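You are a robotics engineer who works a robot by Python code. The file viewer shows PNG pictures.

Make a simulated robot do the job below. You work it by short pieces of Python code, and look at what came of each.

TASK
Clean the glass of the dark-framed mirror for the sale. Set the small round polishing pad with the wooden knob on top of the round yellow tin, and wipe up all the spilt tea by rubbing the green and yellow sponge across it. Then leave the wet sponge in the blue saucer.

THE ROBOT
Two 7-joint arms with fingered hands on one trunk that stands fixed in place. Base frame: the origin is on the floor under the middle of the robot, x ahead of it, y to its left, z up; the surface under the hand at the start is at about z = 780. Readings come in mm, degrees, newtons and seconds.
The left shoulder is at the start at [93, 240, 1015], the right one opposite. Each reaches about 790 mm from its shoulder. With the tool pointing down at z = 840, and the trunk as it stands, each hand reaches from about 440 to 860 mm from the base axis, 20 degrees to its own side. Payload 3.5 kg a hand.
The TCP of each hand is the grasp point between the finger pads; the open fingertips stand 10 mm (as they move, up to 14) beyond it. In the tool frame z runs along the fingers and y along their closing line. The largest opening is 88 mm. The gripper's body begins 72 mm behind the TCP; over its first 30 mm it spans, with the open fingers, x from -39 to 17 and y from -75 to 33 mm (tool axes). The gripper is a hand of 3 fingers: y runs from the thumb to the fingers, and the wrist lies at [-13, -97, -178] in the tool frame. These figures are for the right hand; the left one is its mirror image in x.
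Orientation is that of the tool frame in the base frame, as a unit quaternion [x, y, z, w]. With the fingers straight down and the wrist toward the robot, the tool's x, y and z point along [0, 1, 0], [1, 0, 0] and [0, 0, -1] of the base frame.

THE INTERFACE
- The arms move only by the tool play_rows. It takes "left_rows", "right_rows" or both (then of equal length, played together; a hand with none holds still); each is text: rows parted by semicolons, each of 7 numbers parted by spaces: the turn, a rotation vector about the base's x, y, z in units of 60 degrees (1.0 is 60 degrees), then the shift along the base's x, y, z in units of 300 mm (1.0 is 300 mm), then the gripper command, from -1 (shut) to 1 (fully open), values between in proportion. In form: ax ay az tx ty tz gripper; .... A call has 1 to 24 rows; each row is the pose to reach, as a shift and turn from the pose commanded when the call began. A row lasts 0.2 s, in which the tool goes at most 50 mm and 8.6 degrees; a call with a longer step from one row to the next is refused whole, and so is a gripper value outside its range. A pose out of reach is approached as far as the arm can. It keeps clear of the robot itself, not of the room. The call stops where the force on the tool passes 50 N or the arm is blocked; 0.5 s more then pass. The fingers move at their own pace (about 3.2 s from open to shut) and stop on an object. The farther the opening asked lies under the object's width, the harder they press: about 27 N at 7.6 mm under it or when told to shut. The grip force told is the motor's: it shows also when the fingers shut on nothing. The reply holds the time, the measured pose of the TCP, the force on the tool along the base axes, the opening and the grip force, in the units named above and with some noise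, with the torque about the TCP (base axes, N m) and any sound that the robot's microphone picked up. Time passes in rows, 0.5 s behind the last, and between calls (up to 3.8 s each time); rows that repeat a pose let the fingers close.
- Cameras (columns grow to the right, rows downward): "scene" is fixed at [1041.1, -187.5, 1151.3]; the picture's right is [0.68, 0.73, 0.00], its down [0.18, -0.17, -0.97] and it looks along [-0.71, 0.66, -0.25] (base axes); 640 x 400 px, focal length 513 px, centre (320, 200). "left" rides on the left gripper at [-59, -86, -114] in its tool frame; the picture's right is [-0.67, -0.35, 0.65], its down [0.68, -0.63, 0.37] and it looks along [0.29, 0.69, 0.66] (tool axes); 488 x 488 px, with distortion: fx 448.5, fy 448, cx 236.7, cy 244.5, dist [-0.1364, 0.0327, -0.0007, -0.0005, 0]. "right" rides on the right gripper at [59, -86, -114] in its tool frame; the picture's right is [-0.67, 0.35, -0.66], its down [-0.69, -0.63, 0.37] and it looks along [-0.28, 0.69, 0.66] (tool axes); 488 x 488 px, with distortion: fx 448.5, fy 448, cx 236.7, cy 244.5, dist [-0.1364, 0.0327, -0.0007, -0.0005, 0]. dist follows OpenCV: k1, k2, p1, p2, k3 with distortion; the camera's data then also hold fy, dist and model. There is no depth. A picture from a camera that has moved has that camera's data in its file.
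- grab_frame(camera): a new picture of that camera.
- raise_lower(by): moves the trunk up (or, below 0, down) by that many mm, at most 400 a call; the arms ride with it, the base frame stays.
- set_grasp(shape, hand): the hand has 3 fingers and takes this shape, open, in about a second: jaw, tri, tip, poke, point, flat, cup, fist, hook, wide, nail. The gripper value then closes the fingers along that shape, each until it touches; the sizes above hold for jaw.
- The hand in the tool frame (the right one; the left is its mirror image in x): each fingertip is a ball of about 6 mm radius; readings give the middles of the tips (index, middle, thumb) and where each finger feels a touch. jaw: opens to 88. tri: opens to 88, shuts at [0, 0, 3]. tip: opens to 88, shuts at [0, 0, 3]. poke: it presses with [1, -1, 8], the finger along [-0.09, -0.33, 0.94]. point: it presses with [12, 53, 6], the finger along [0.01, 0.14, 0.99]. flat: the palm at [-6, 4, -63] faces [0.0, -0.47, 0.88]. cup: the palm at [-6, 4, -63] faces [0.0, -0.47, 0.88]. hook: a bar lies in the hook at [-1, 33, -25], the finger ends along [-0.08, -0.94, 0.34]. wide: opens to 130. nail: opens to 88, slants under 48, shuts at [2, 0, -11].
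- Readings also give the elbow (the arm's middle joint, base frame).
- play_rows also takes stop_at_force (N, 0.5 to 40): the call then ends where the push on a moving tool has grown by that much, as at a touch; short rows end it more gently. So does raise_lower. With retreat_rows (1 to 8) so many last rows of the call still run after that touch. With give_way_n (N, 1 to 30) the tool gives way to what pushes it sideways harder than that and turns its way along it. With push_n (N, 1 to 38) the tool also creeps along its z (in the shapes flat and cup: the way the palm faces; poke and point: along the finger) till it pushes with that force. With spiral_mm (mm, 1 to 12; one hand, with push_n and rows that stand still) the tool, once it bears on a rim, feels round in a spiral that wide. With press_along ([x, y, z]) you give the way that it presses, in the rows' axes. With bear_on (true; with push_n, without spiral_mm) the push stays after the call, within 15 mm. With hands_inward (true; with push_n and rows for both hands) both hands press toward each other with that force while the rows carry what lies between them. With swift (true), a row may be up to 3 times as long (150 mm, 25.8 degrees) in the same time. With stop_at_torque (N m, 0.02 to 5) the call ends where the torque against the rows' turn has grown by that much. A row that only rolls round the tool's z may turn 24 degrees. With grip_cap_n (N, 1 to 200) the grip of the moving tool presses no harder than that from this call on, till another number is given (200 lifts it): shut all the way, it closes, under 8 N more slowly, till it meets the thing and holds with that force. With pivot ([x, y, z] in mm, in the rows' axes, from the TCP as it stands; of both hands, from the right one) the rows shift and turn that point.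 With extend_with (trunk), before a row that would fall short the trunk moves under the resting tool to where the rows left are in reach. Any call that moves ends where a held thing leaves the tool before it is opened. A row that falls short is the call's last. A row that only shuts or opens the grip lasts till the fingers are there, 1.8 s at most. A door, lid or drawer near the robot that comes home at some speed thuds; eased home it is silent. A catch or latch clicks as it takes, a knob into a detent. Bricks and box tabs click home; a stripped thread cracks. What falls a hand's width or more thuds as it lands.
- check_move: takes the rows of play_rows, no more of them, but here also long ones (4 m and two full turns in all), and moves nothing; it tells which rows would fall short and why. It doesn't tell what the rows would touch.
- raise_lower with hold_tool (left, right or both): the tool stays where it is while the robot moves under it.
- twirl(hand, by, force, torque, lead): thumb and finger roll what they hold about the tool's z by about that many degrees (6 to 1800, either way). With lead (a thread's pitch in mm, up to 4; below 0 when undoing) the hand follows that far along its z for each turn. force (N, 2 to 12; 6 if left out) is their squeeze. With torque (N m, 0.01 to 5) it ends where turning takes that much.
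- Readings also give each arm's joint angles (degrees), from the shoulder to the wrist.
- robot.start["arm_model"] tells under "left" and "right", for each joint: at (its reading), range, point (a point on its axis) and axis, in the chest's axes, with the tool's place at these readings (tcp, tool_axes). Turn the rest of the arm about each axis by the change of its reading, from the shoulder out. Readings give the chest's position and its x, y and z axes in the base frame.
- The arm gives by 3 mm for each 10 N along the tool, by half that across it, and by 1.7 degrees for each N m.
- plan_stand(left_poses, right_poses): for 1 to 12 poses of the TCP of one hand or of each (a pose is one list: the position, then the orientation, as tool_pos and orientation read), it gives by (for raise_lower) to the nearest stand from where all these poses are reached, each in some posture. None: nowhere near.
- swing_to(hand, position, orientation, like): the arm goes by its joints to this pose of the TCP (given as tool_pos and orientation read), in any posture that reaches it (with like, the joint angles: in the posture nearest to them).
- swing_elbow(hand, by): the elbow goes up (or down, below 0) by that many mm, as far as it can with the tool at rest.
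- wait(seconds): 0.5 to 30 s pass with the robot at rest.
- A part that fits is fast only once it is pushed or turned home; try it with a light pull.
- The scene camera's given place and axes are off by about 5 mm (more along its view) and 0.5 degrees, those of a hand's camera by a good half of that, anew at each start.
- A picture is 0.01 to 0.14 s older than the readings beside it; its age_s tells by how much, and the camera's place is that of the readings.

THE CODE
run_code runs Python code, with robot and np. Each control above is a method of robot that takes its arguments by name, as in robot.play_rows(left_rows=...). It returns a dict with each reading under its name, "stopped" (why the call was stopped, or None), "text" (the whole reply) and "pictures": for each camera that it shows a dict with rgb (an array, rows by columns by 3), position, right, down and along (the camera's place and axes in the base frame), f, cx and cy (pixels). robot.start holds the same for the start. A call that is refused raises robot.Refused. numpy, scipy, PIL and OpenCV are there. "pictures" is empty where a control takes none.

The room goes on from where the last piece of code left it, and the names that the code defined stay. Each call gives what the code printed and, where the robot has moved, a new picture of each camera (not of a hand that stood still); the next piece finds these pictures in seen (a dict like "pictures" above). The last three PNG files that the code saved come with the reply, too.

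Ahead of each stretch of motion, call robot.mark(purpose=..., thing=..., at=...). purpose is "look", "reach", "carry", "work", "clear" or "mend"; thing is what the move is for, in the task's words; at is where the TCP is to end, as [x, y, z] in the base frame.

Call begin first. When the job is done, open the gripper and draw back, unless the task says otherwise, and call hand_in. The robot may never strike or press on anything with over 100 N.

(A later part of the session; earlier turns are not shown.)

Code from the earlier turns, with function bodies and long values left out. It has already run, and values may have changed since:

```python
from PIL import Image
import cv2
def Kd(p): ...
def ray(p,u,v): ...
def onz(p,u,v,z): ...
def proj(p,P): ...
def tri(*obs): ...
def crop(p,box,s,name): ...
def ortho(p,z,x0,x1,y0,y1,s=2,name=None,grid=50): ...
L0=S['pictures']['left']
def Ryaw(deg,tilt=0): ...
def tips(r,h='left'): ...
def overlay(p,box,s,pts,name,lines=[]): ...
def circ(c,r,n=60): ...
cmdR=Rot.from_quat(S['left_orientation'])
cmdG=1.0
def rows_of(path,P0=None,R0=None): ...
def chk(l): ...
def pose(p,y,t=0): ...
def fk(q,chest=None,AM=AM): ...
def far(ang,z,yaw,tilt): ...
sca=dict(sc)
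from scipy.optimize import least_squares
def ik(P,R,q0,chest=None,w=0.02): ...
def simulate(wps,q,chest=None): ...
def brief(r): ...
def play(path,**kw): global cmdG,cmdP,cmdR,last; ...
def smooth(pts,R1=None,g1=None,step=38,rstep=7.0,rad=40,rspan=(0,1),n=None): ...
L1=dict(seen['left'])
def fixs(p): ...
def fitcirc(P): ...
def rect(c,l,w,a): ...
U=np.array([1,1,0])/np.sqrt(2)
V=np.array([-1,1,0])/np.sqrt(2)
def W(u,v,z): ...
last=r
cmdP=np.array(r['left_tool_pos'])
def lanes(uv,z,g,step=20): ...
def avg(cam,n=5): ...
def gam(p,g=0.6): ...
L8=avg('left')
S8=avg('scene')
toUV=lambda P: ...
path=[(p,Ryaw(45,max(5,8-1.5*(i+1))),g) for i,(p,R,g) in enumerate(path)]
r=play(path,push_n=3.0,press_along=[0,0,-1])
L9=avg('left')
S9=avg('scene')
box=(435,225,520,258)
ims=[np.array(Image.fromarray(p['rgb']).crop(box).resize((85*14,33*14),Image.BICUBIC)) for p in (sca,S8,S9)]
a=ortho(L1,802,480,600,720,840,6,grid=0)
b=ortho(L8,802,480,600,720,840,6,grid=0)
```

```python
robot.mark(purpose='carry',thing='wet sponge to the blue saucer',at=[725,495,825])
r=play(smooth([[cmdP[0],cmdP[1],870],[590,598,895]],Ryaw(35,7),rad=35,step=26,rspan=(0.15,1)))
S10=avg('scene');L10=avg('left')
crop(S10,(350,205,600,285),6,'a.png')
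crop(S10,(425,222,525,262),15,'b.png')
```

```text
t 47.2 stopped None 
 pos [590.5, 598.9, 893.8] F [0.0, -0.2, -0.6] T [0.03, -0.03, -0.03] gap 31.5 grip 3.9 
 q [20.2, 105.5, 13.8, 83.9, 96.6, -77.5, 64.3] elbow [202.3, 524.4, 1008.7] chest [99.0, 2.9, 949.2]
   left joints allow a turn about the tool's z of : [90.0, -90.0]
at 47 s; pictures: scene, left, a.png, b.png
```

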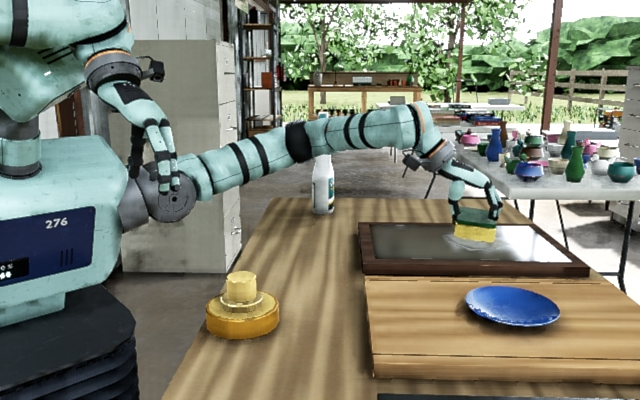

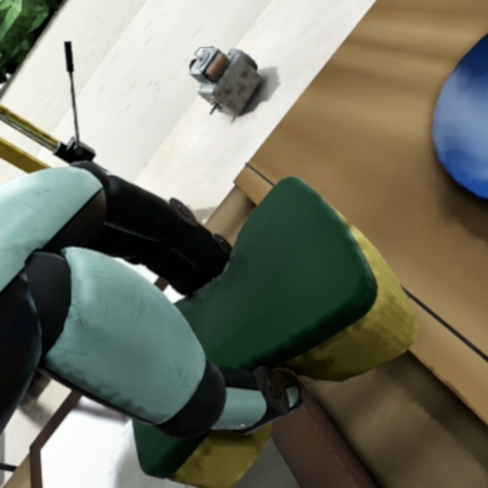

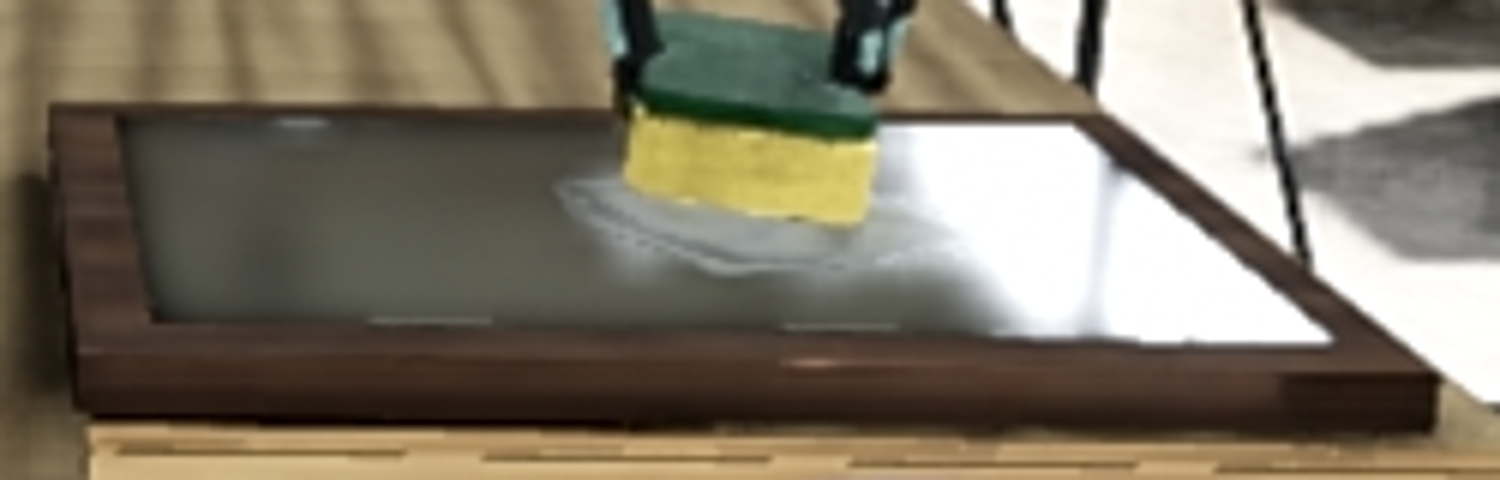

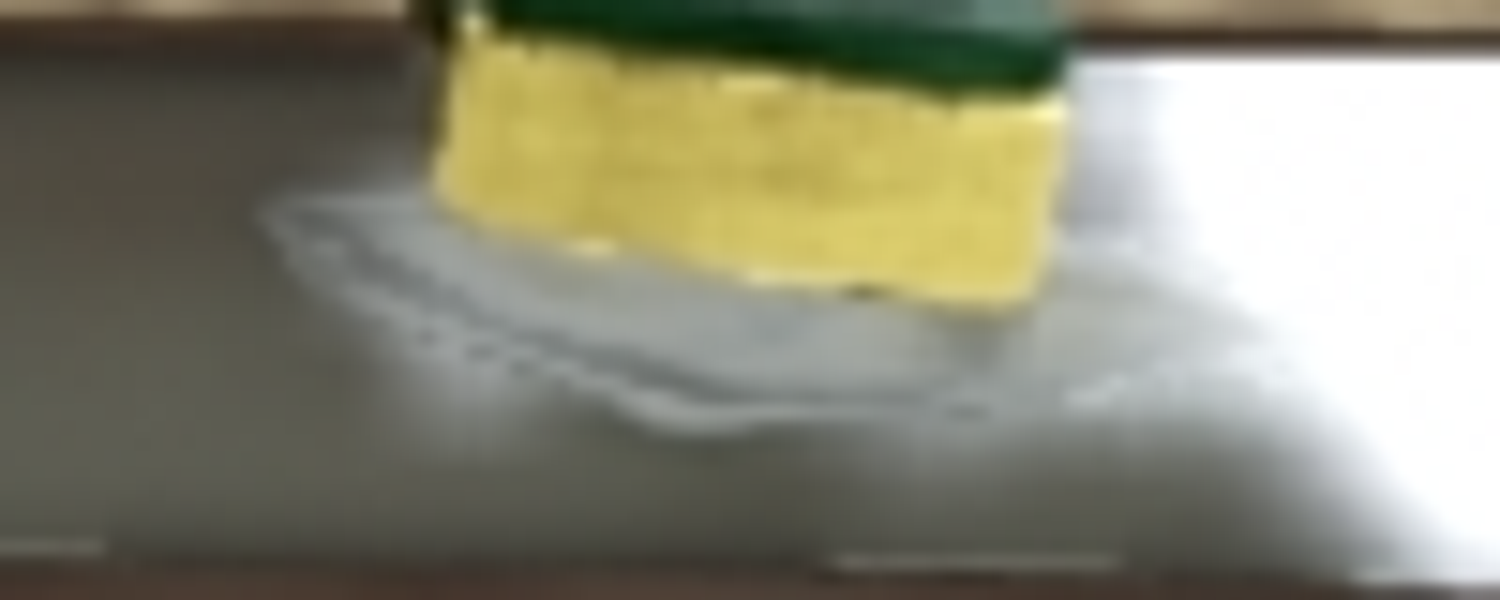

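```python
def rimpts(p,box):
    a=p['rgb'].astype(int);m=((a[...,2]-a[...,0])>12).astype(np.uint8)
    k=np.zeros_like(m);k[box[1]:box[3],box[0]:box[2]]=1;m*=k
    c=max(cv2.findContours(m,cv2.RETR_EXTERNAL,cv2.CHAIN_APPROX_NONE)[0],key=cv2.contourArea)
    return cv2.convexHull(c)[:,0].astype(float)
o1=rimpts(sca,(455,280,570,335));o2=rimpts(L0,(195,145,295,260));o2=o2[(o2[:,0]>232)|(o2[:,1]<200)];o3=rimpts(L10,(420,20,488,210));o3=o3[o3[:,0]<485]
def res(x): return np.concatenate([[np.linalg.norm(onz(p,u,v,x[2])[:2]-x[:2])-x[3] for u,v in o] for p,o in((sca,o1),(L0,o2),(L10,o3))])
s=least_squares(res,[724,495,818,65]);print(s.x,np.std(s.fun));SC=s.x
assert np.linalg.norm(SC[:2]-[724,495])<10
r=play(smooth([[SC[0],SC[1],893],[SC[0],SC[1],868]],Ryaw(25,8),rad=30,step=30))
S11=avg('scene');L11=avg('left')
crop(S11,(350,205,600,335),6,'a.png')
crop(S11,(425,222,525,262),15,'b.png')
```

```text
[722.1 496.6 815.9  66.5] 1.762049885031981
t 49.4 stopped None 
 pos [722.4, 494.7, 867.0] F [0.0, -0.7, -0.2] T [0.02, 0.02, 0.0] gap 31.6 grip 2.8 
 q [-36.1, 141.7, 39.5, 60.8, 117.8, -44.7, 50.7] elbow [320.0, 426.4, 1075.0] chest [99.0, 1.6, 950.4]
   left joints allow a turn about the tool's z of : [50.0, -30.0]
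at 49 s; pictures: scene, left, a.png, b.png
```

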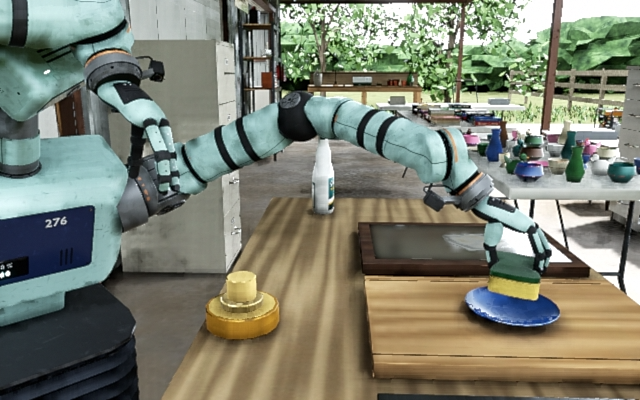

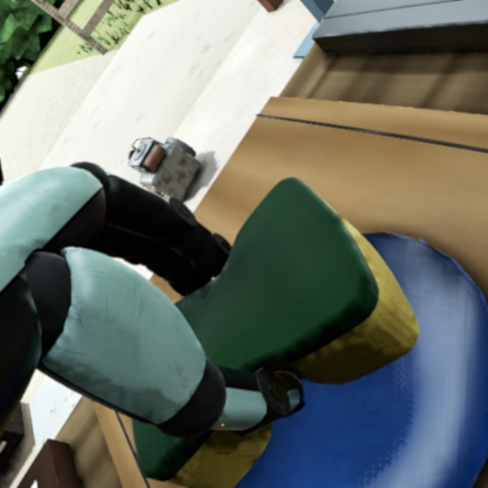

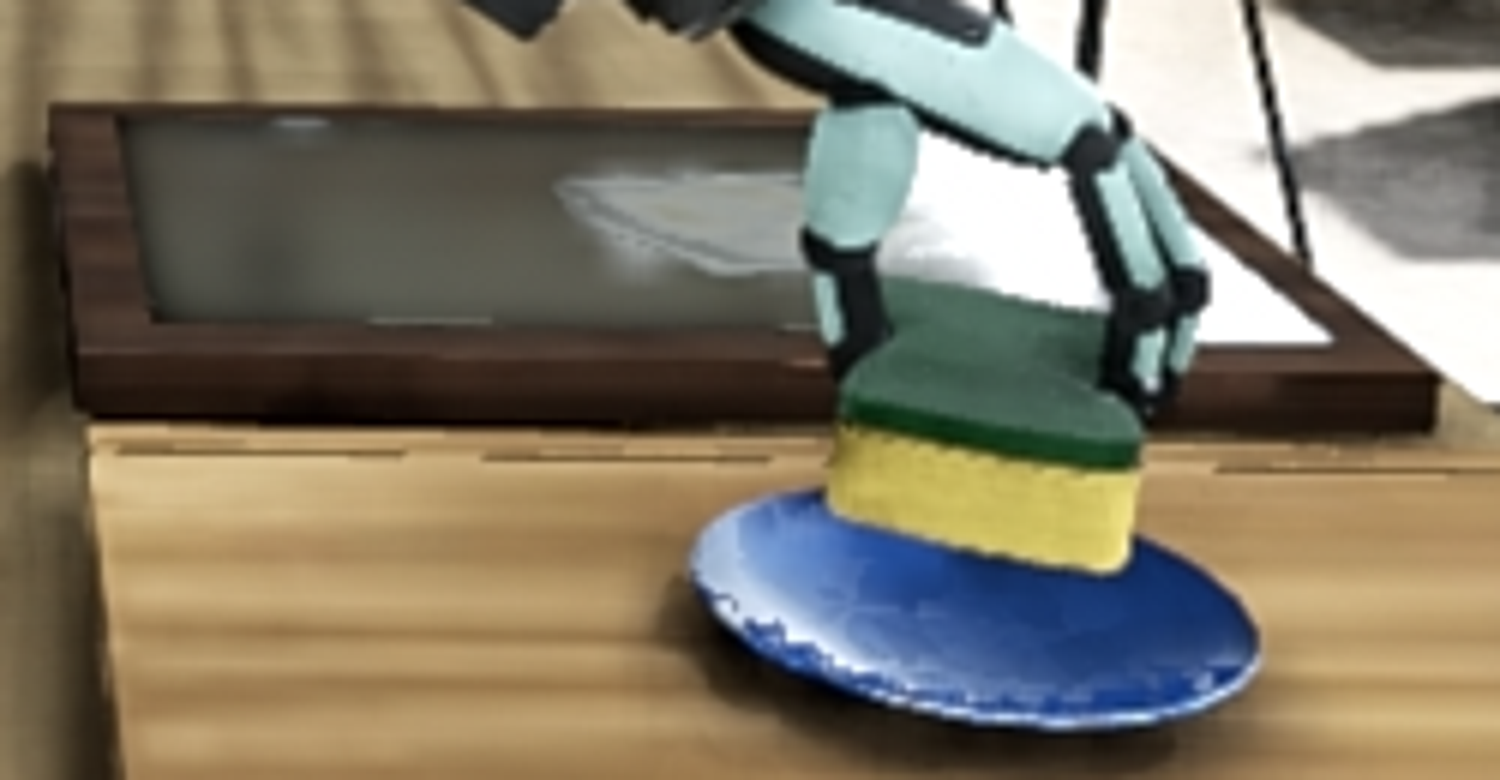

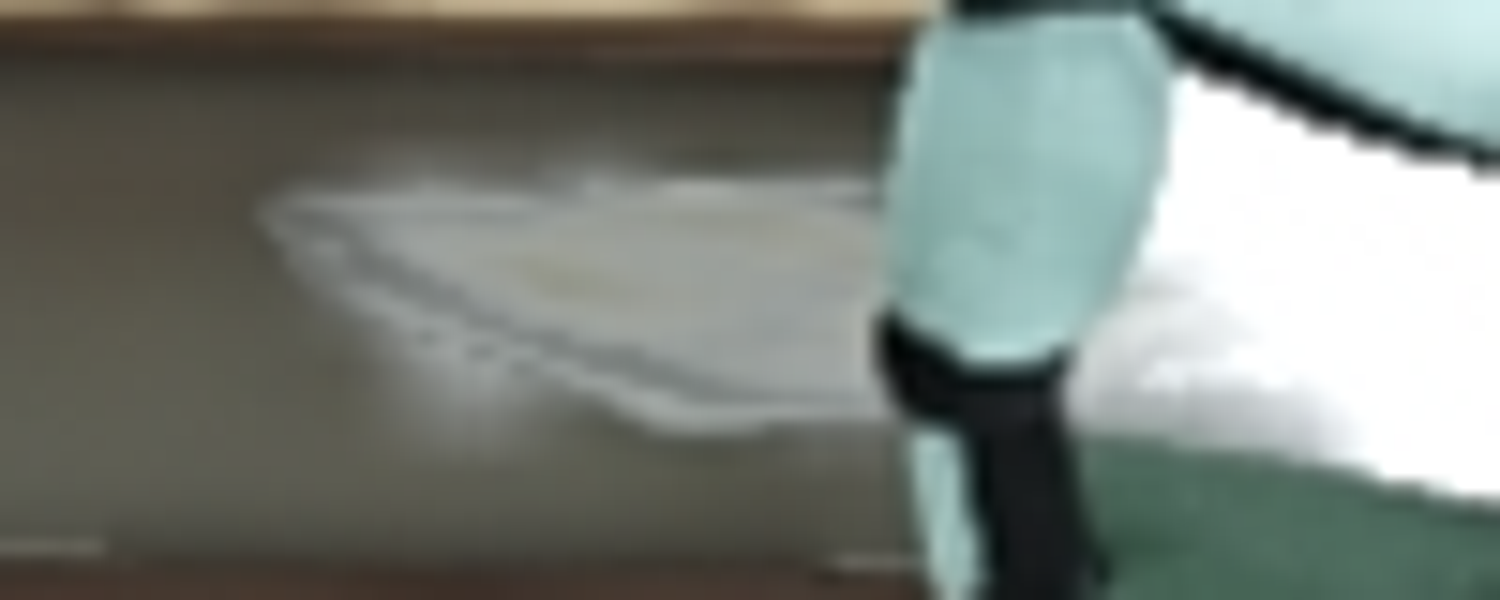

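```python
overlay(L11,(200,200,488,488),3,[],'a.png',[circ(SC[:3],SC[3])])
o4=np.array([(385,232),(420,238),(455,259),(480,290)],float)
e=[np.linalg.norm(onz(L11,u,v,SC[2])[:2]-SC[:2])-SC[3] for u,v in o4];print(np.array(e))
assert np.max(np.abs(e))<8
robot.mark(purpose='carry',thing='wet sponge into the blue saucer',at=[722.5,496,826])
path=[(np.array([722.5,496.3,z]),cmdR,cmdG) for z in (860,852,844,838,833,829,826,823,820)]
r=play(path,stop_at_force=1.8)
print(tips(r))
```

```text
[-0.7 -0.3 -0.5 -0.9]
t 52.1 stopped stopped in row 9 (left hand): the force on the tool changed by as much as was asked; the commanded pose now lies on the row's line, as far along as the tool got 
 pos [723.3, 497.2, 826.3] F [-0.2, -0.3, 0.3] T [0.02, 0.0, 0.01] gap 31.6 grip 3.2 
 q [-40.7, 141.5, 40.3, 62.9, 111.9, -39.4, 54.5] elbow [323.8, 429.3, 1060.1] chest [100.0, 1.1, 948.0]
   left joints allow a turn about the tool's z of : [50.0, -30.0]
   stopped in row 9 (left hand) : the force on the tool changed by as much as was asked; the commanded pose now lies on the row's line, as far along as the tool got
[[746.3 503.3 826.3]
 [741.  515.7 825.4]
 [703.3 487.8 819.7]]
at 52 s; pictures: scene, left, a.png
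```

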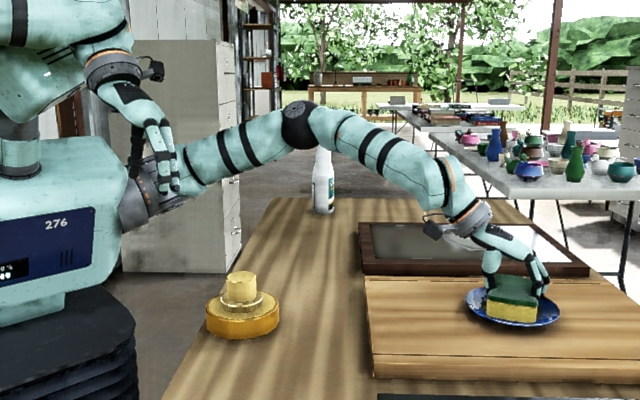

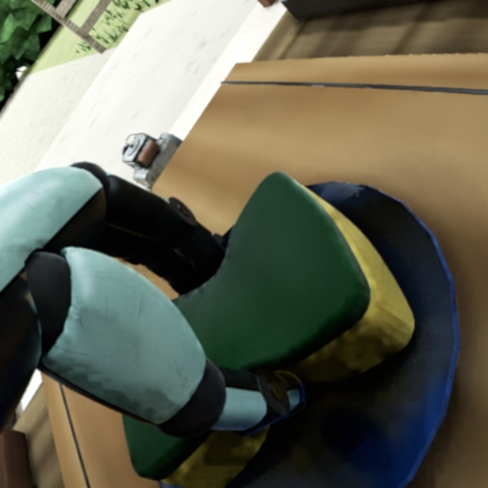

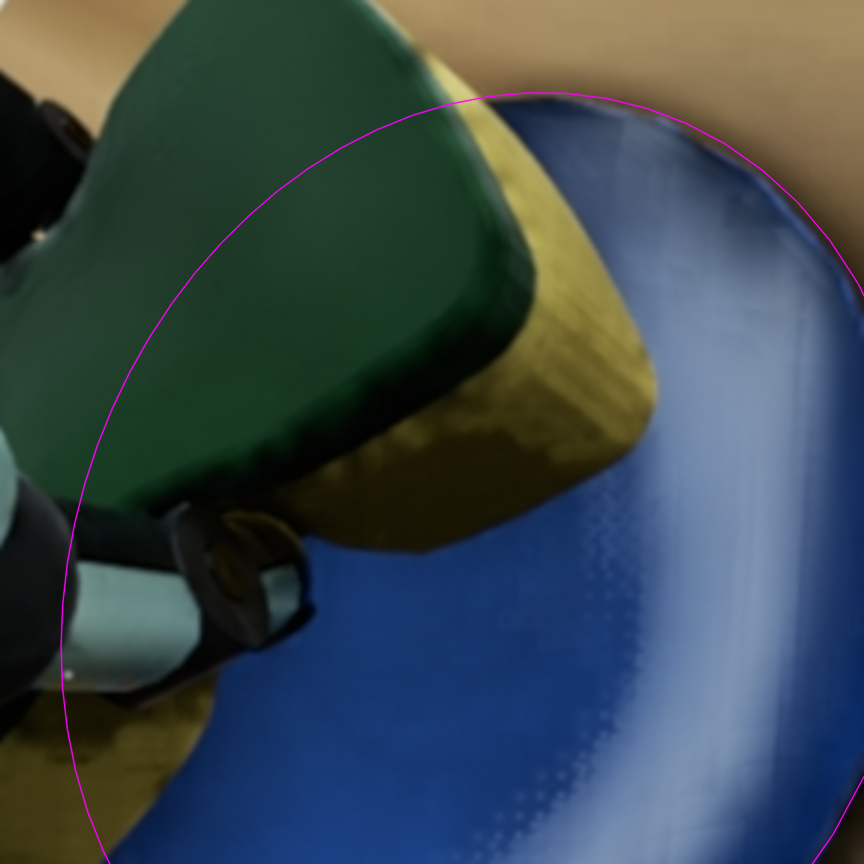

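```python
robot.mark(purpose='clear',thing='wet sponge in the blue saucer',at=[590,440,970])
r=play([(cmdP,cmdR,0.72)])
if r['left_finger_gap']>68:
    r=play(smooth([[cmdP[0],cmdP[1],905],[590,440,970]],rad=45,step=32))
S12=avg('scene');L12=avg('left')
crop(S12,(350,205,600,335),6,'a.png')
crop(S12,(425,222,525,262),15,'b.png')
dd=np.abs(S12['rgb'].astype(int)-sca['rgb'].astype(int)).max(2)
Image.fromarray(np.clip(dd*4,0,255).astype(np.uint8)).resize((1280,800)).save('c.png')
```

```text
t 53.2 stopped None 
 pos [723.3, 497.1, 826.6] F [0.4, 1.1, 1.3] T [-0.05, 0.03, 0.0] gap 77.4 grip 0.0 
 q [-40.7, 141.5, 40.4, 62.8, 112.1, -39.5, 54.3] elbow [323.8, 429.3, 1060.1] chest [100.0, 1.1, 948.1]
   left_mean force : [0.19, -0.01, 1.56]
   left_touch : [None, None, [-2.4, -53.9, 6.9]]
   right_mean force : [-0.07, 0.27, -0.2]
   left joints allow a turn about the tool's z of : [50.0, -30.0]
t 55.6 stopped None 
 pos [590.1, 439.5, 970.0] F [0.0, -1.2, -0.4] T [0.0, -0.01, 0.0] gap 77.8 grip 0.0 
 q [6.0, 117.0, 37.8, 99.5, 107.3, -86.9, 79.4] elbow [212.5, 497.2, 1060.1] chest [99.6, 1.3, 948.1]
   left joints allow a turn about the tool's z of : [70.0, -80.0]
at 56 s; pictures: scene, left, a.png, b.png, c.png
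```

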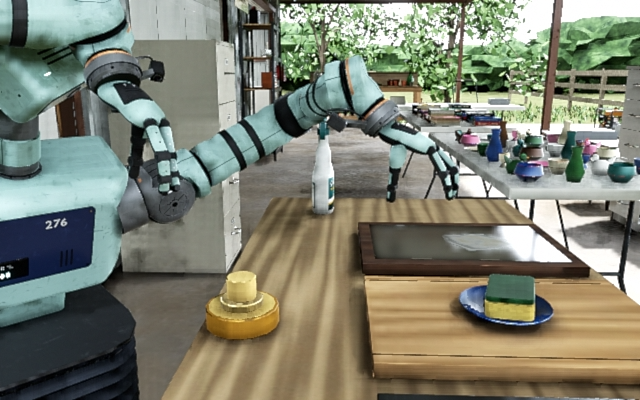

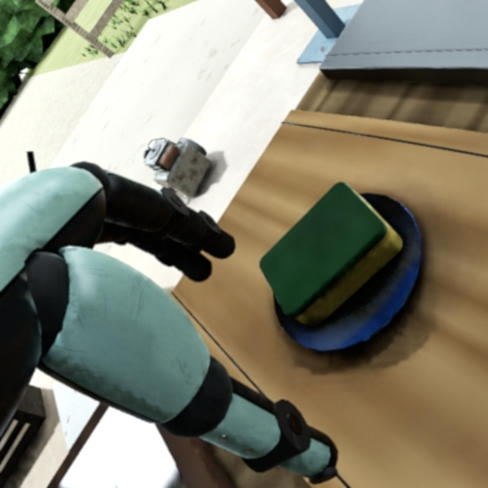

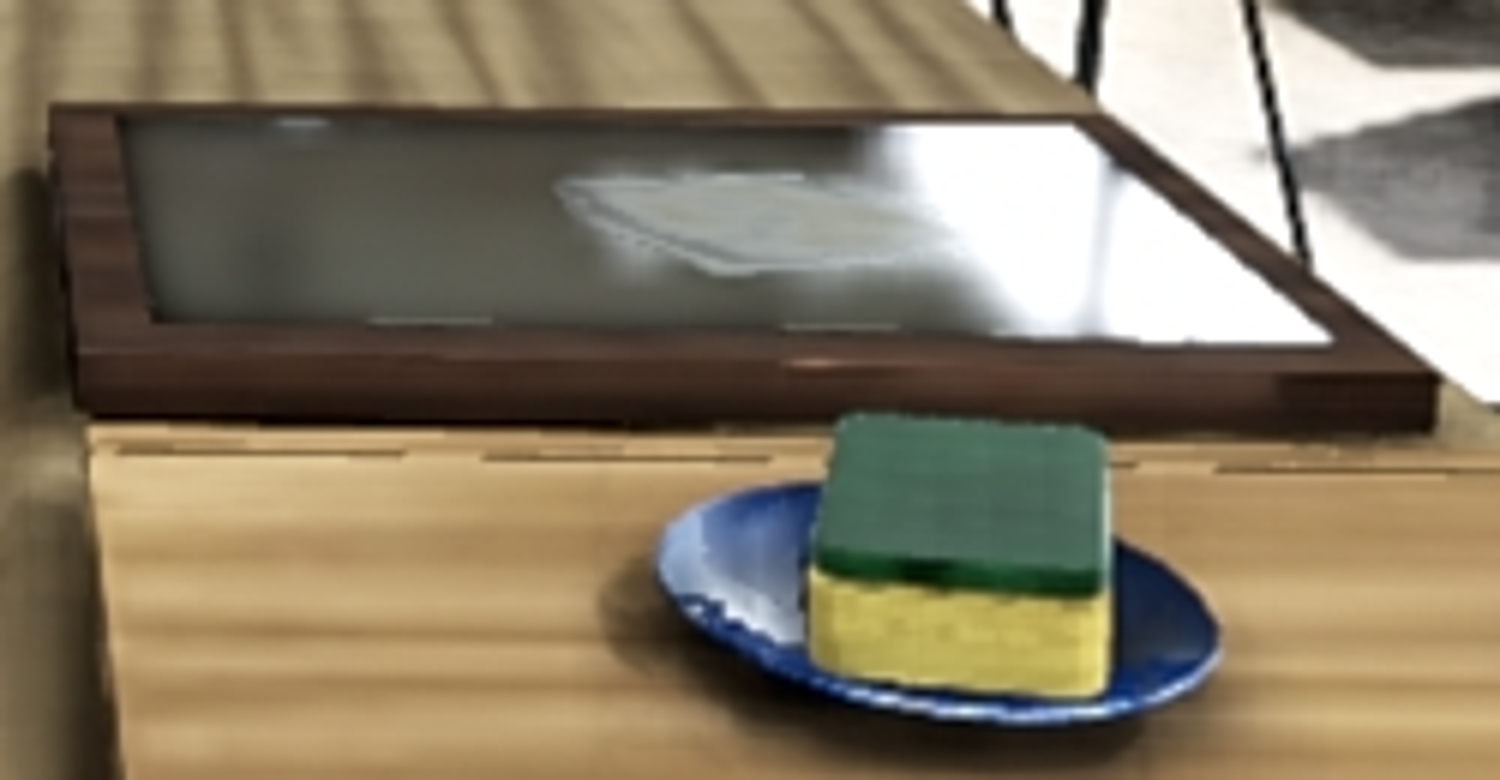

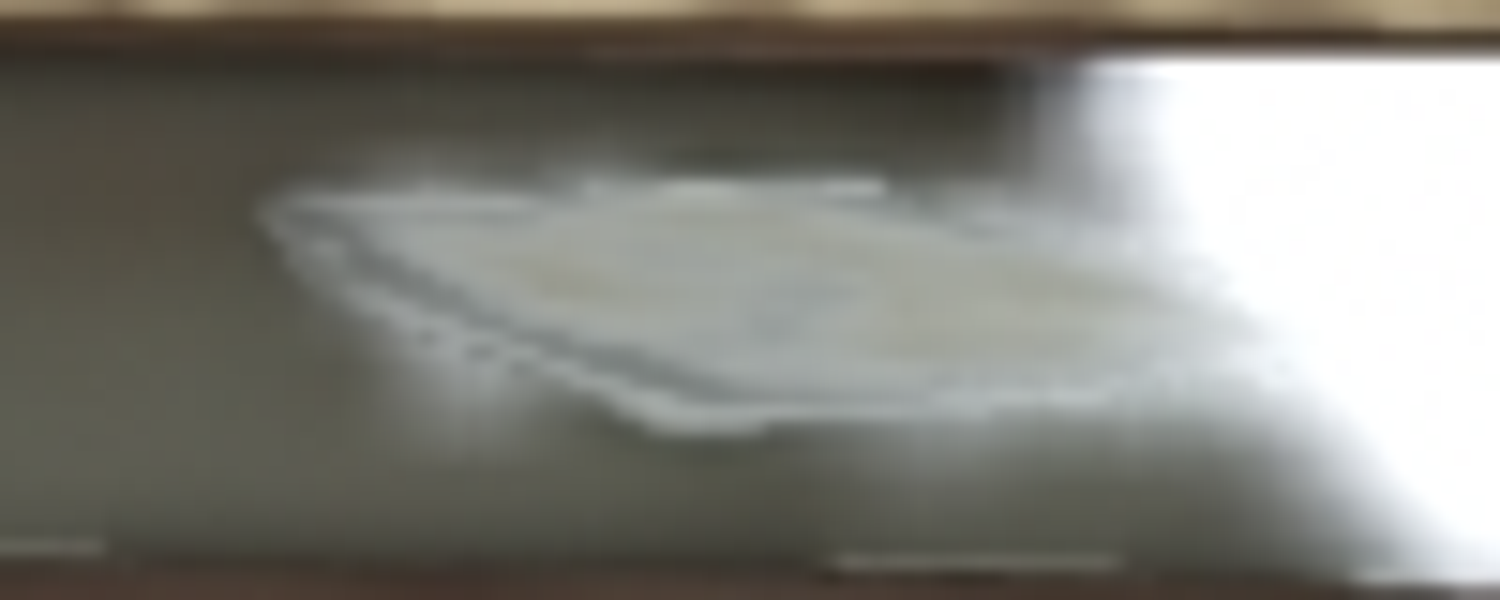

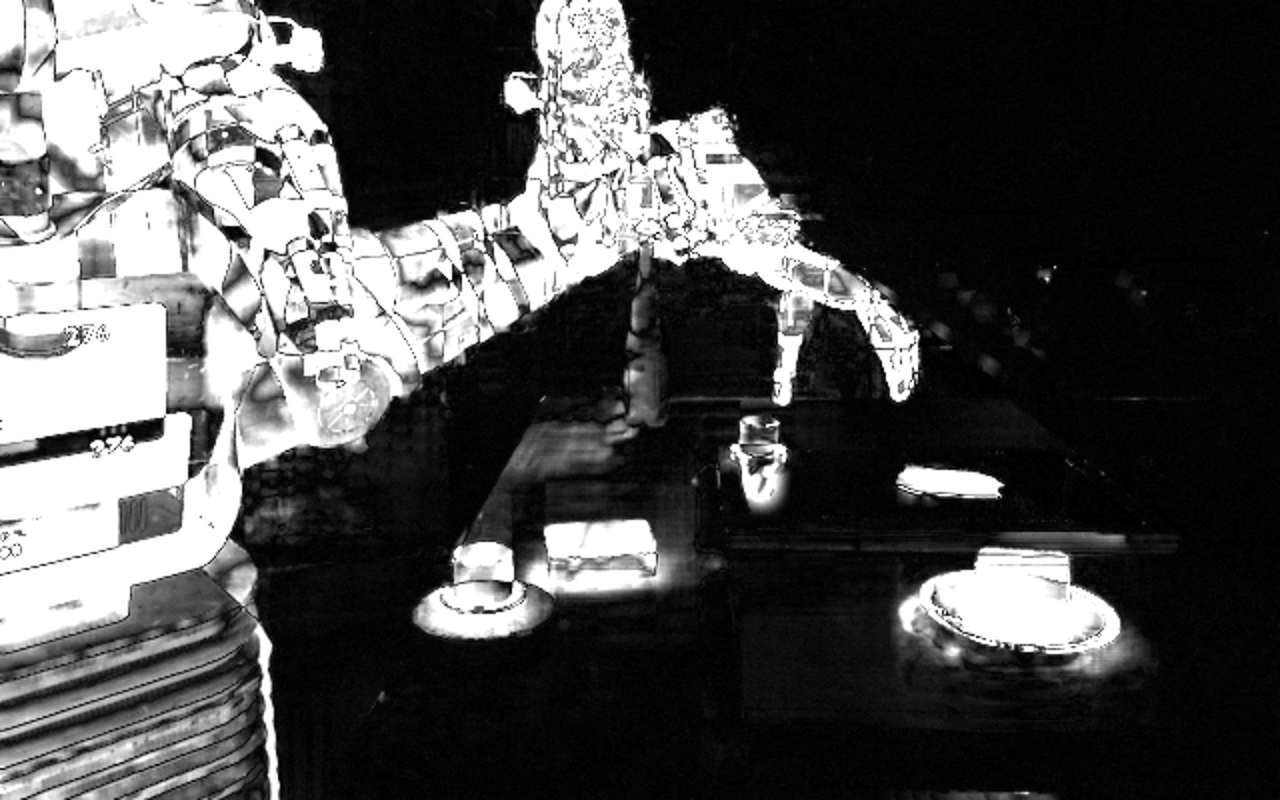

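```python
o1=rimpts(S12,(450,280,570,335));o3=rimpts(L12,(265,185,435,360))
o1=np.array([(459.5,298),(465,289),(480,285.5),(470,311),(490,321),(520,326),(545,321),(553,311),(547,301)],float)
o3=np.array([(375,193),(405,203),(422,232),(421,270),(400,310),(365,340),(330,351),(300,345),(280,322)],float)
def res(x): return np.concatenate([[np.linalg.norm(onz(p,u,v,x[2])[:2]-x[:2])-x[3] for u,v in o] for p,o in((S12,o1),(L12,o3))])
s=least_squares(res,SC);print('saucer',s.x,'shift',np.linalg.norm(s.x[:2]-SC[:2]))
C=[tri((S12,350+a/6-.5,205+b/6-.5),(L12,u,v)) for a,b,u,v in((812,545,388,226),(1103,572,342,179),(1110,430,258,264),(838,412,286,314))]
print(C);c=np.mean([x[0] for x in C],0);print('sponge',c,np.linalg.norm(c[:2]-s.x[:2]),[round(np.linalg.norm(x[0][:2]-s.x[:2]),1) for x in C])
crop(gam(L12,0.8),(240,160,450,380),5,'a.png')
```

```text
saucer [714.5 492.4 815.8  66.6] shift 8.701072087451372
[(array([709.7, 437.8, 844.3]), [0.2, 0.2]), (array([766.6, 465.1, 848.4]), [0.3, 0.3]), (array([727.5, 552.2, 846.3]), [0.1, 0.1]), (array([671.1, 521.6, 844.7]), [2.7, 2.7])]
sponge [718.7 494.2 845.9] 4.584845245357231 [np.float64(54.9), np.float64(58.8), np.float64(61.2), np.float64(52.2)]
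at 56 s; pictures: a.png
```

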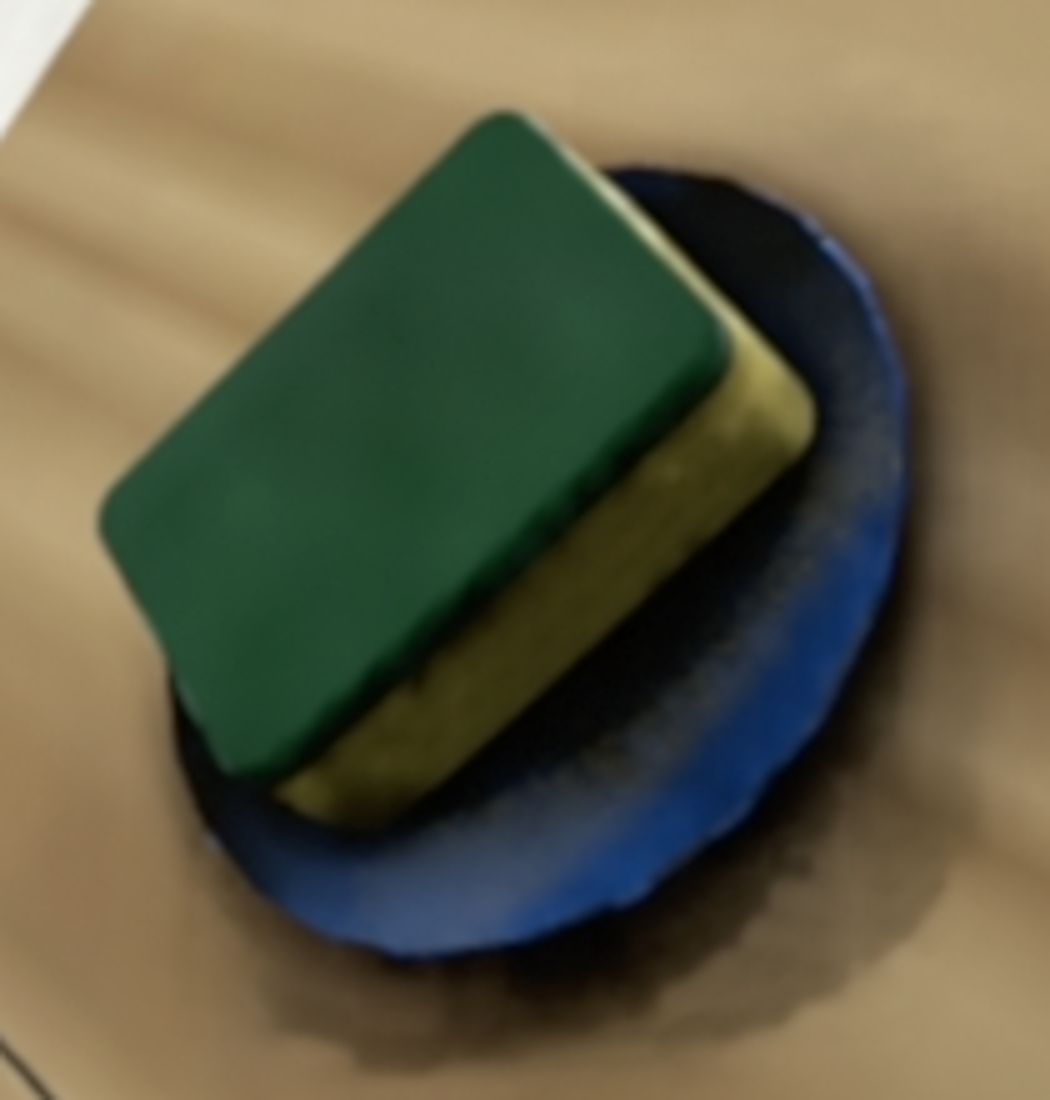

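Request:
hand_in()

```text
Handed in.
```

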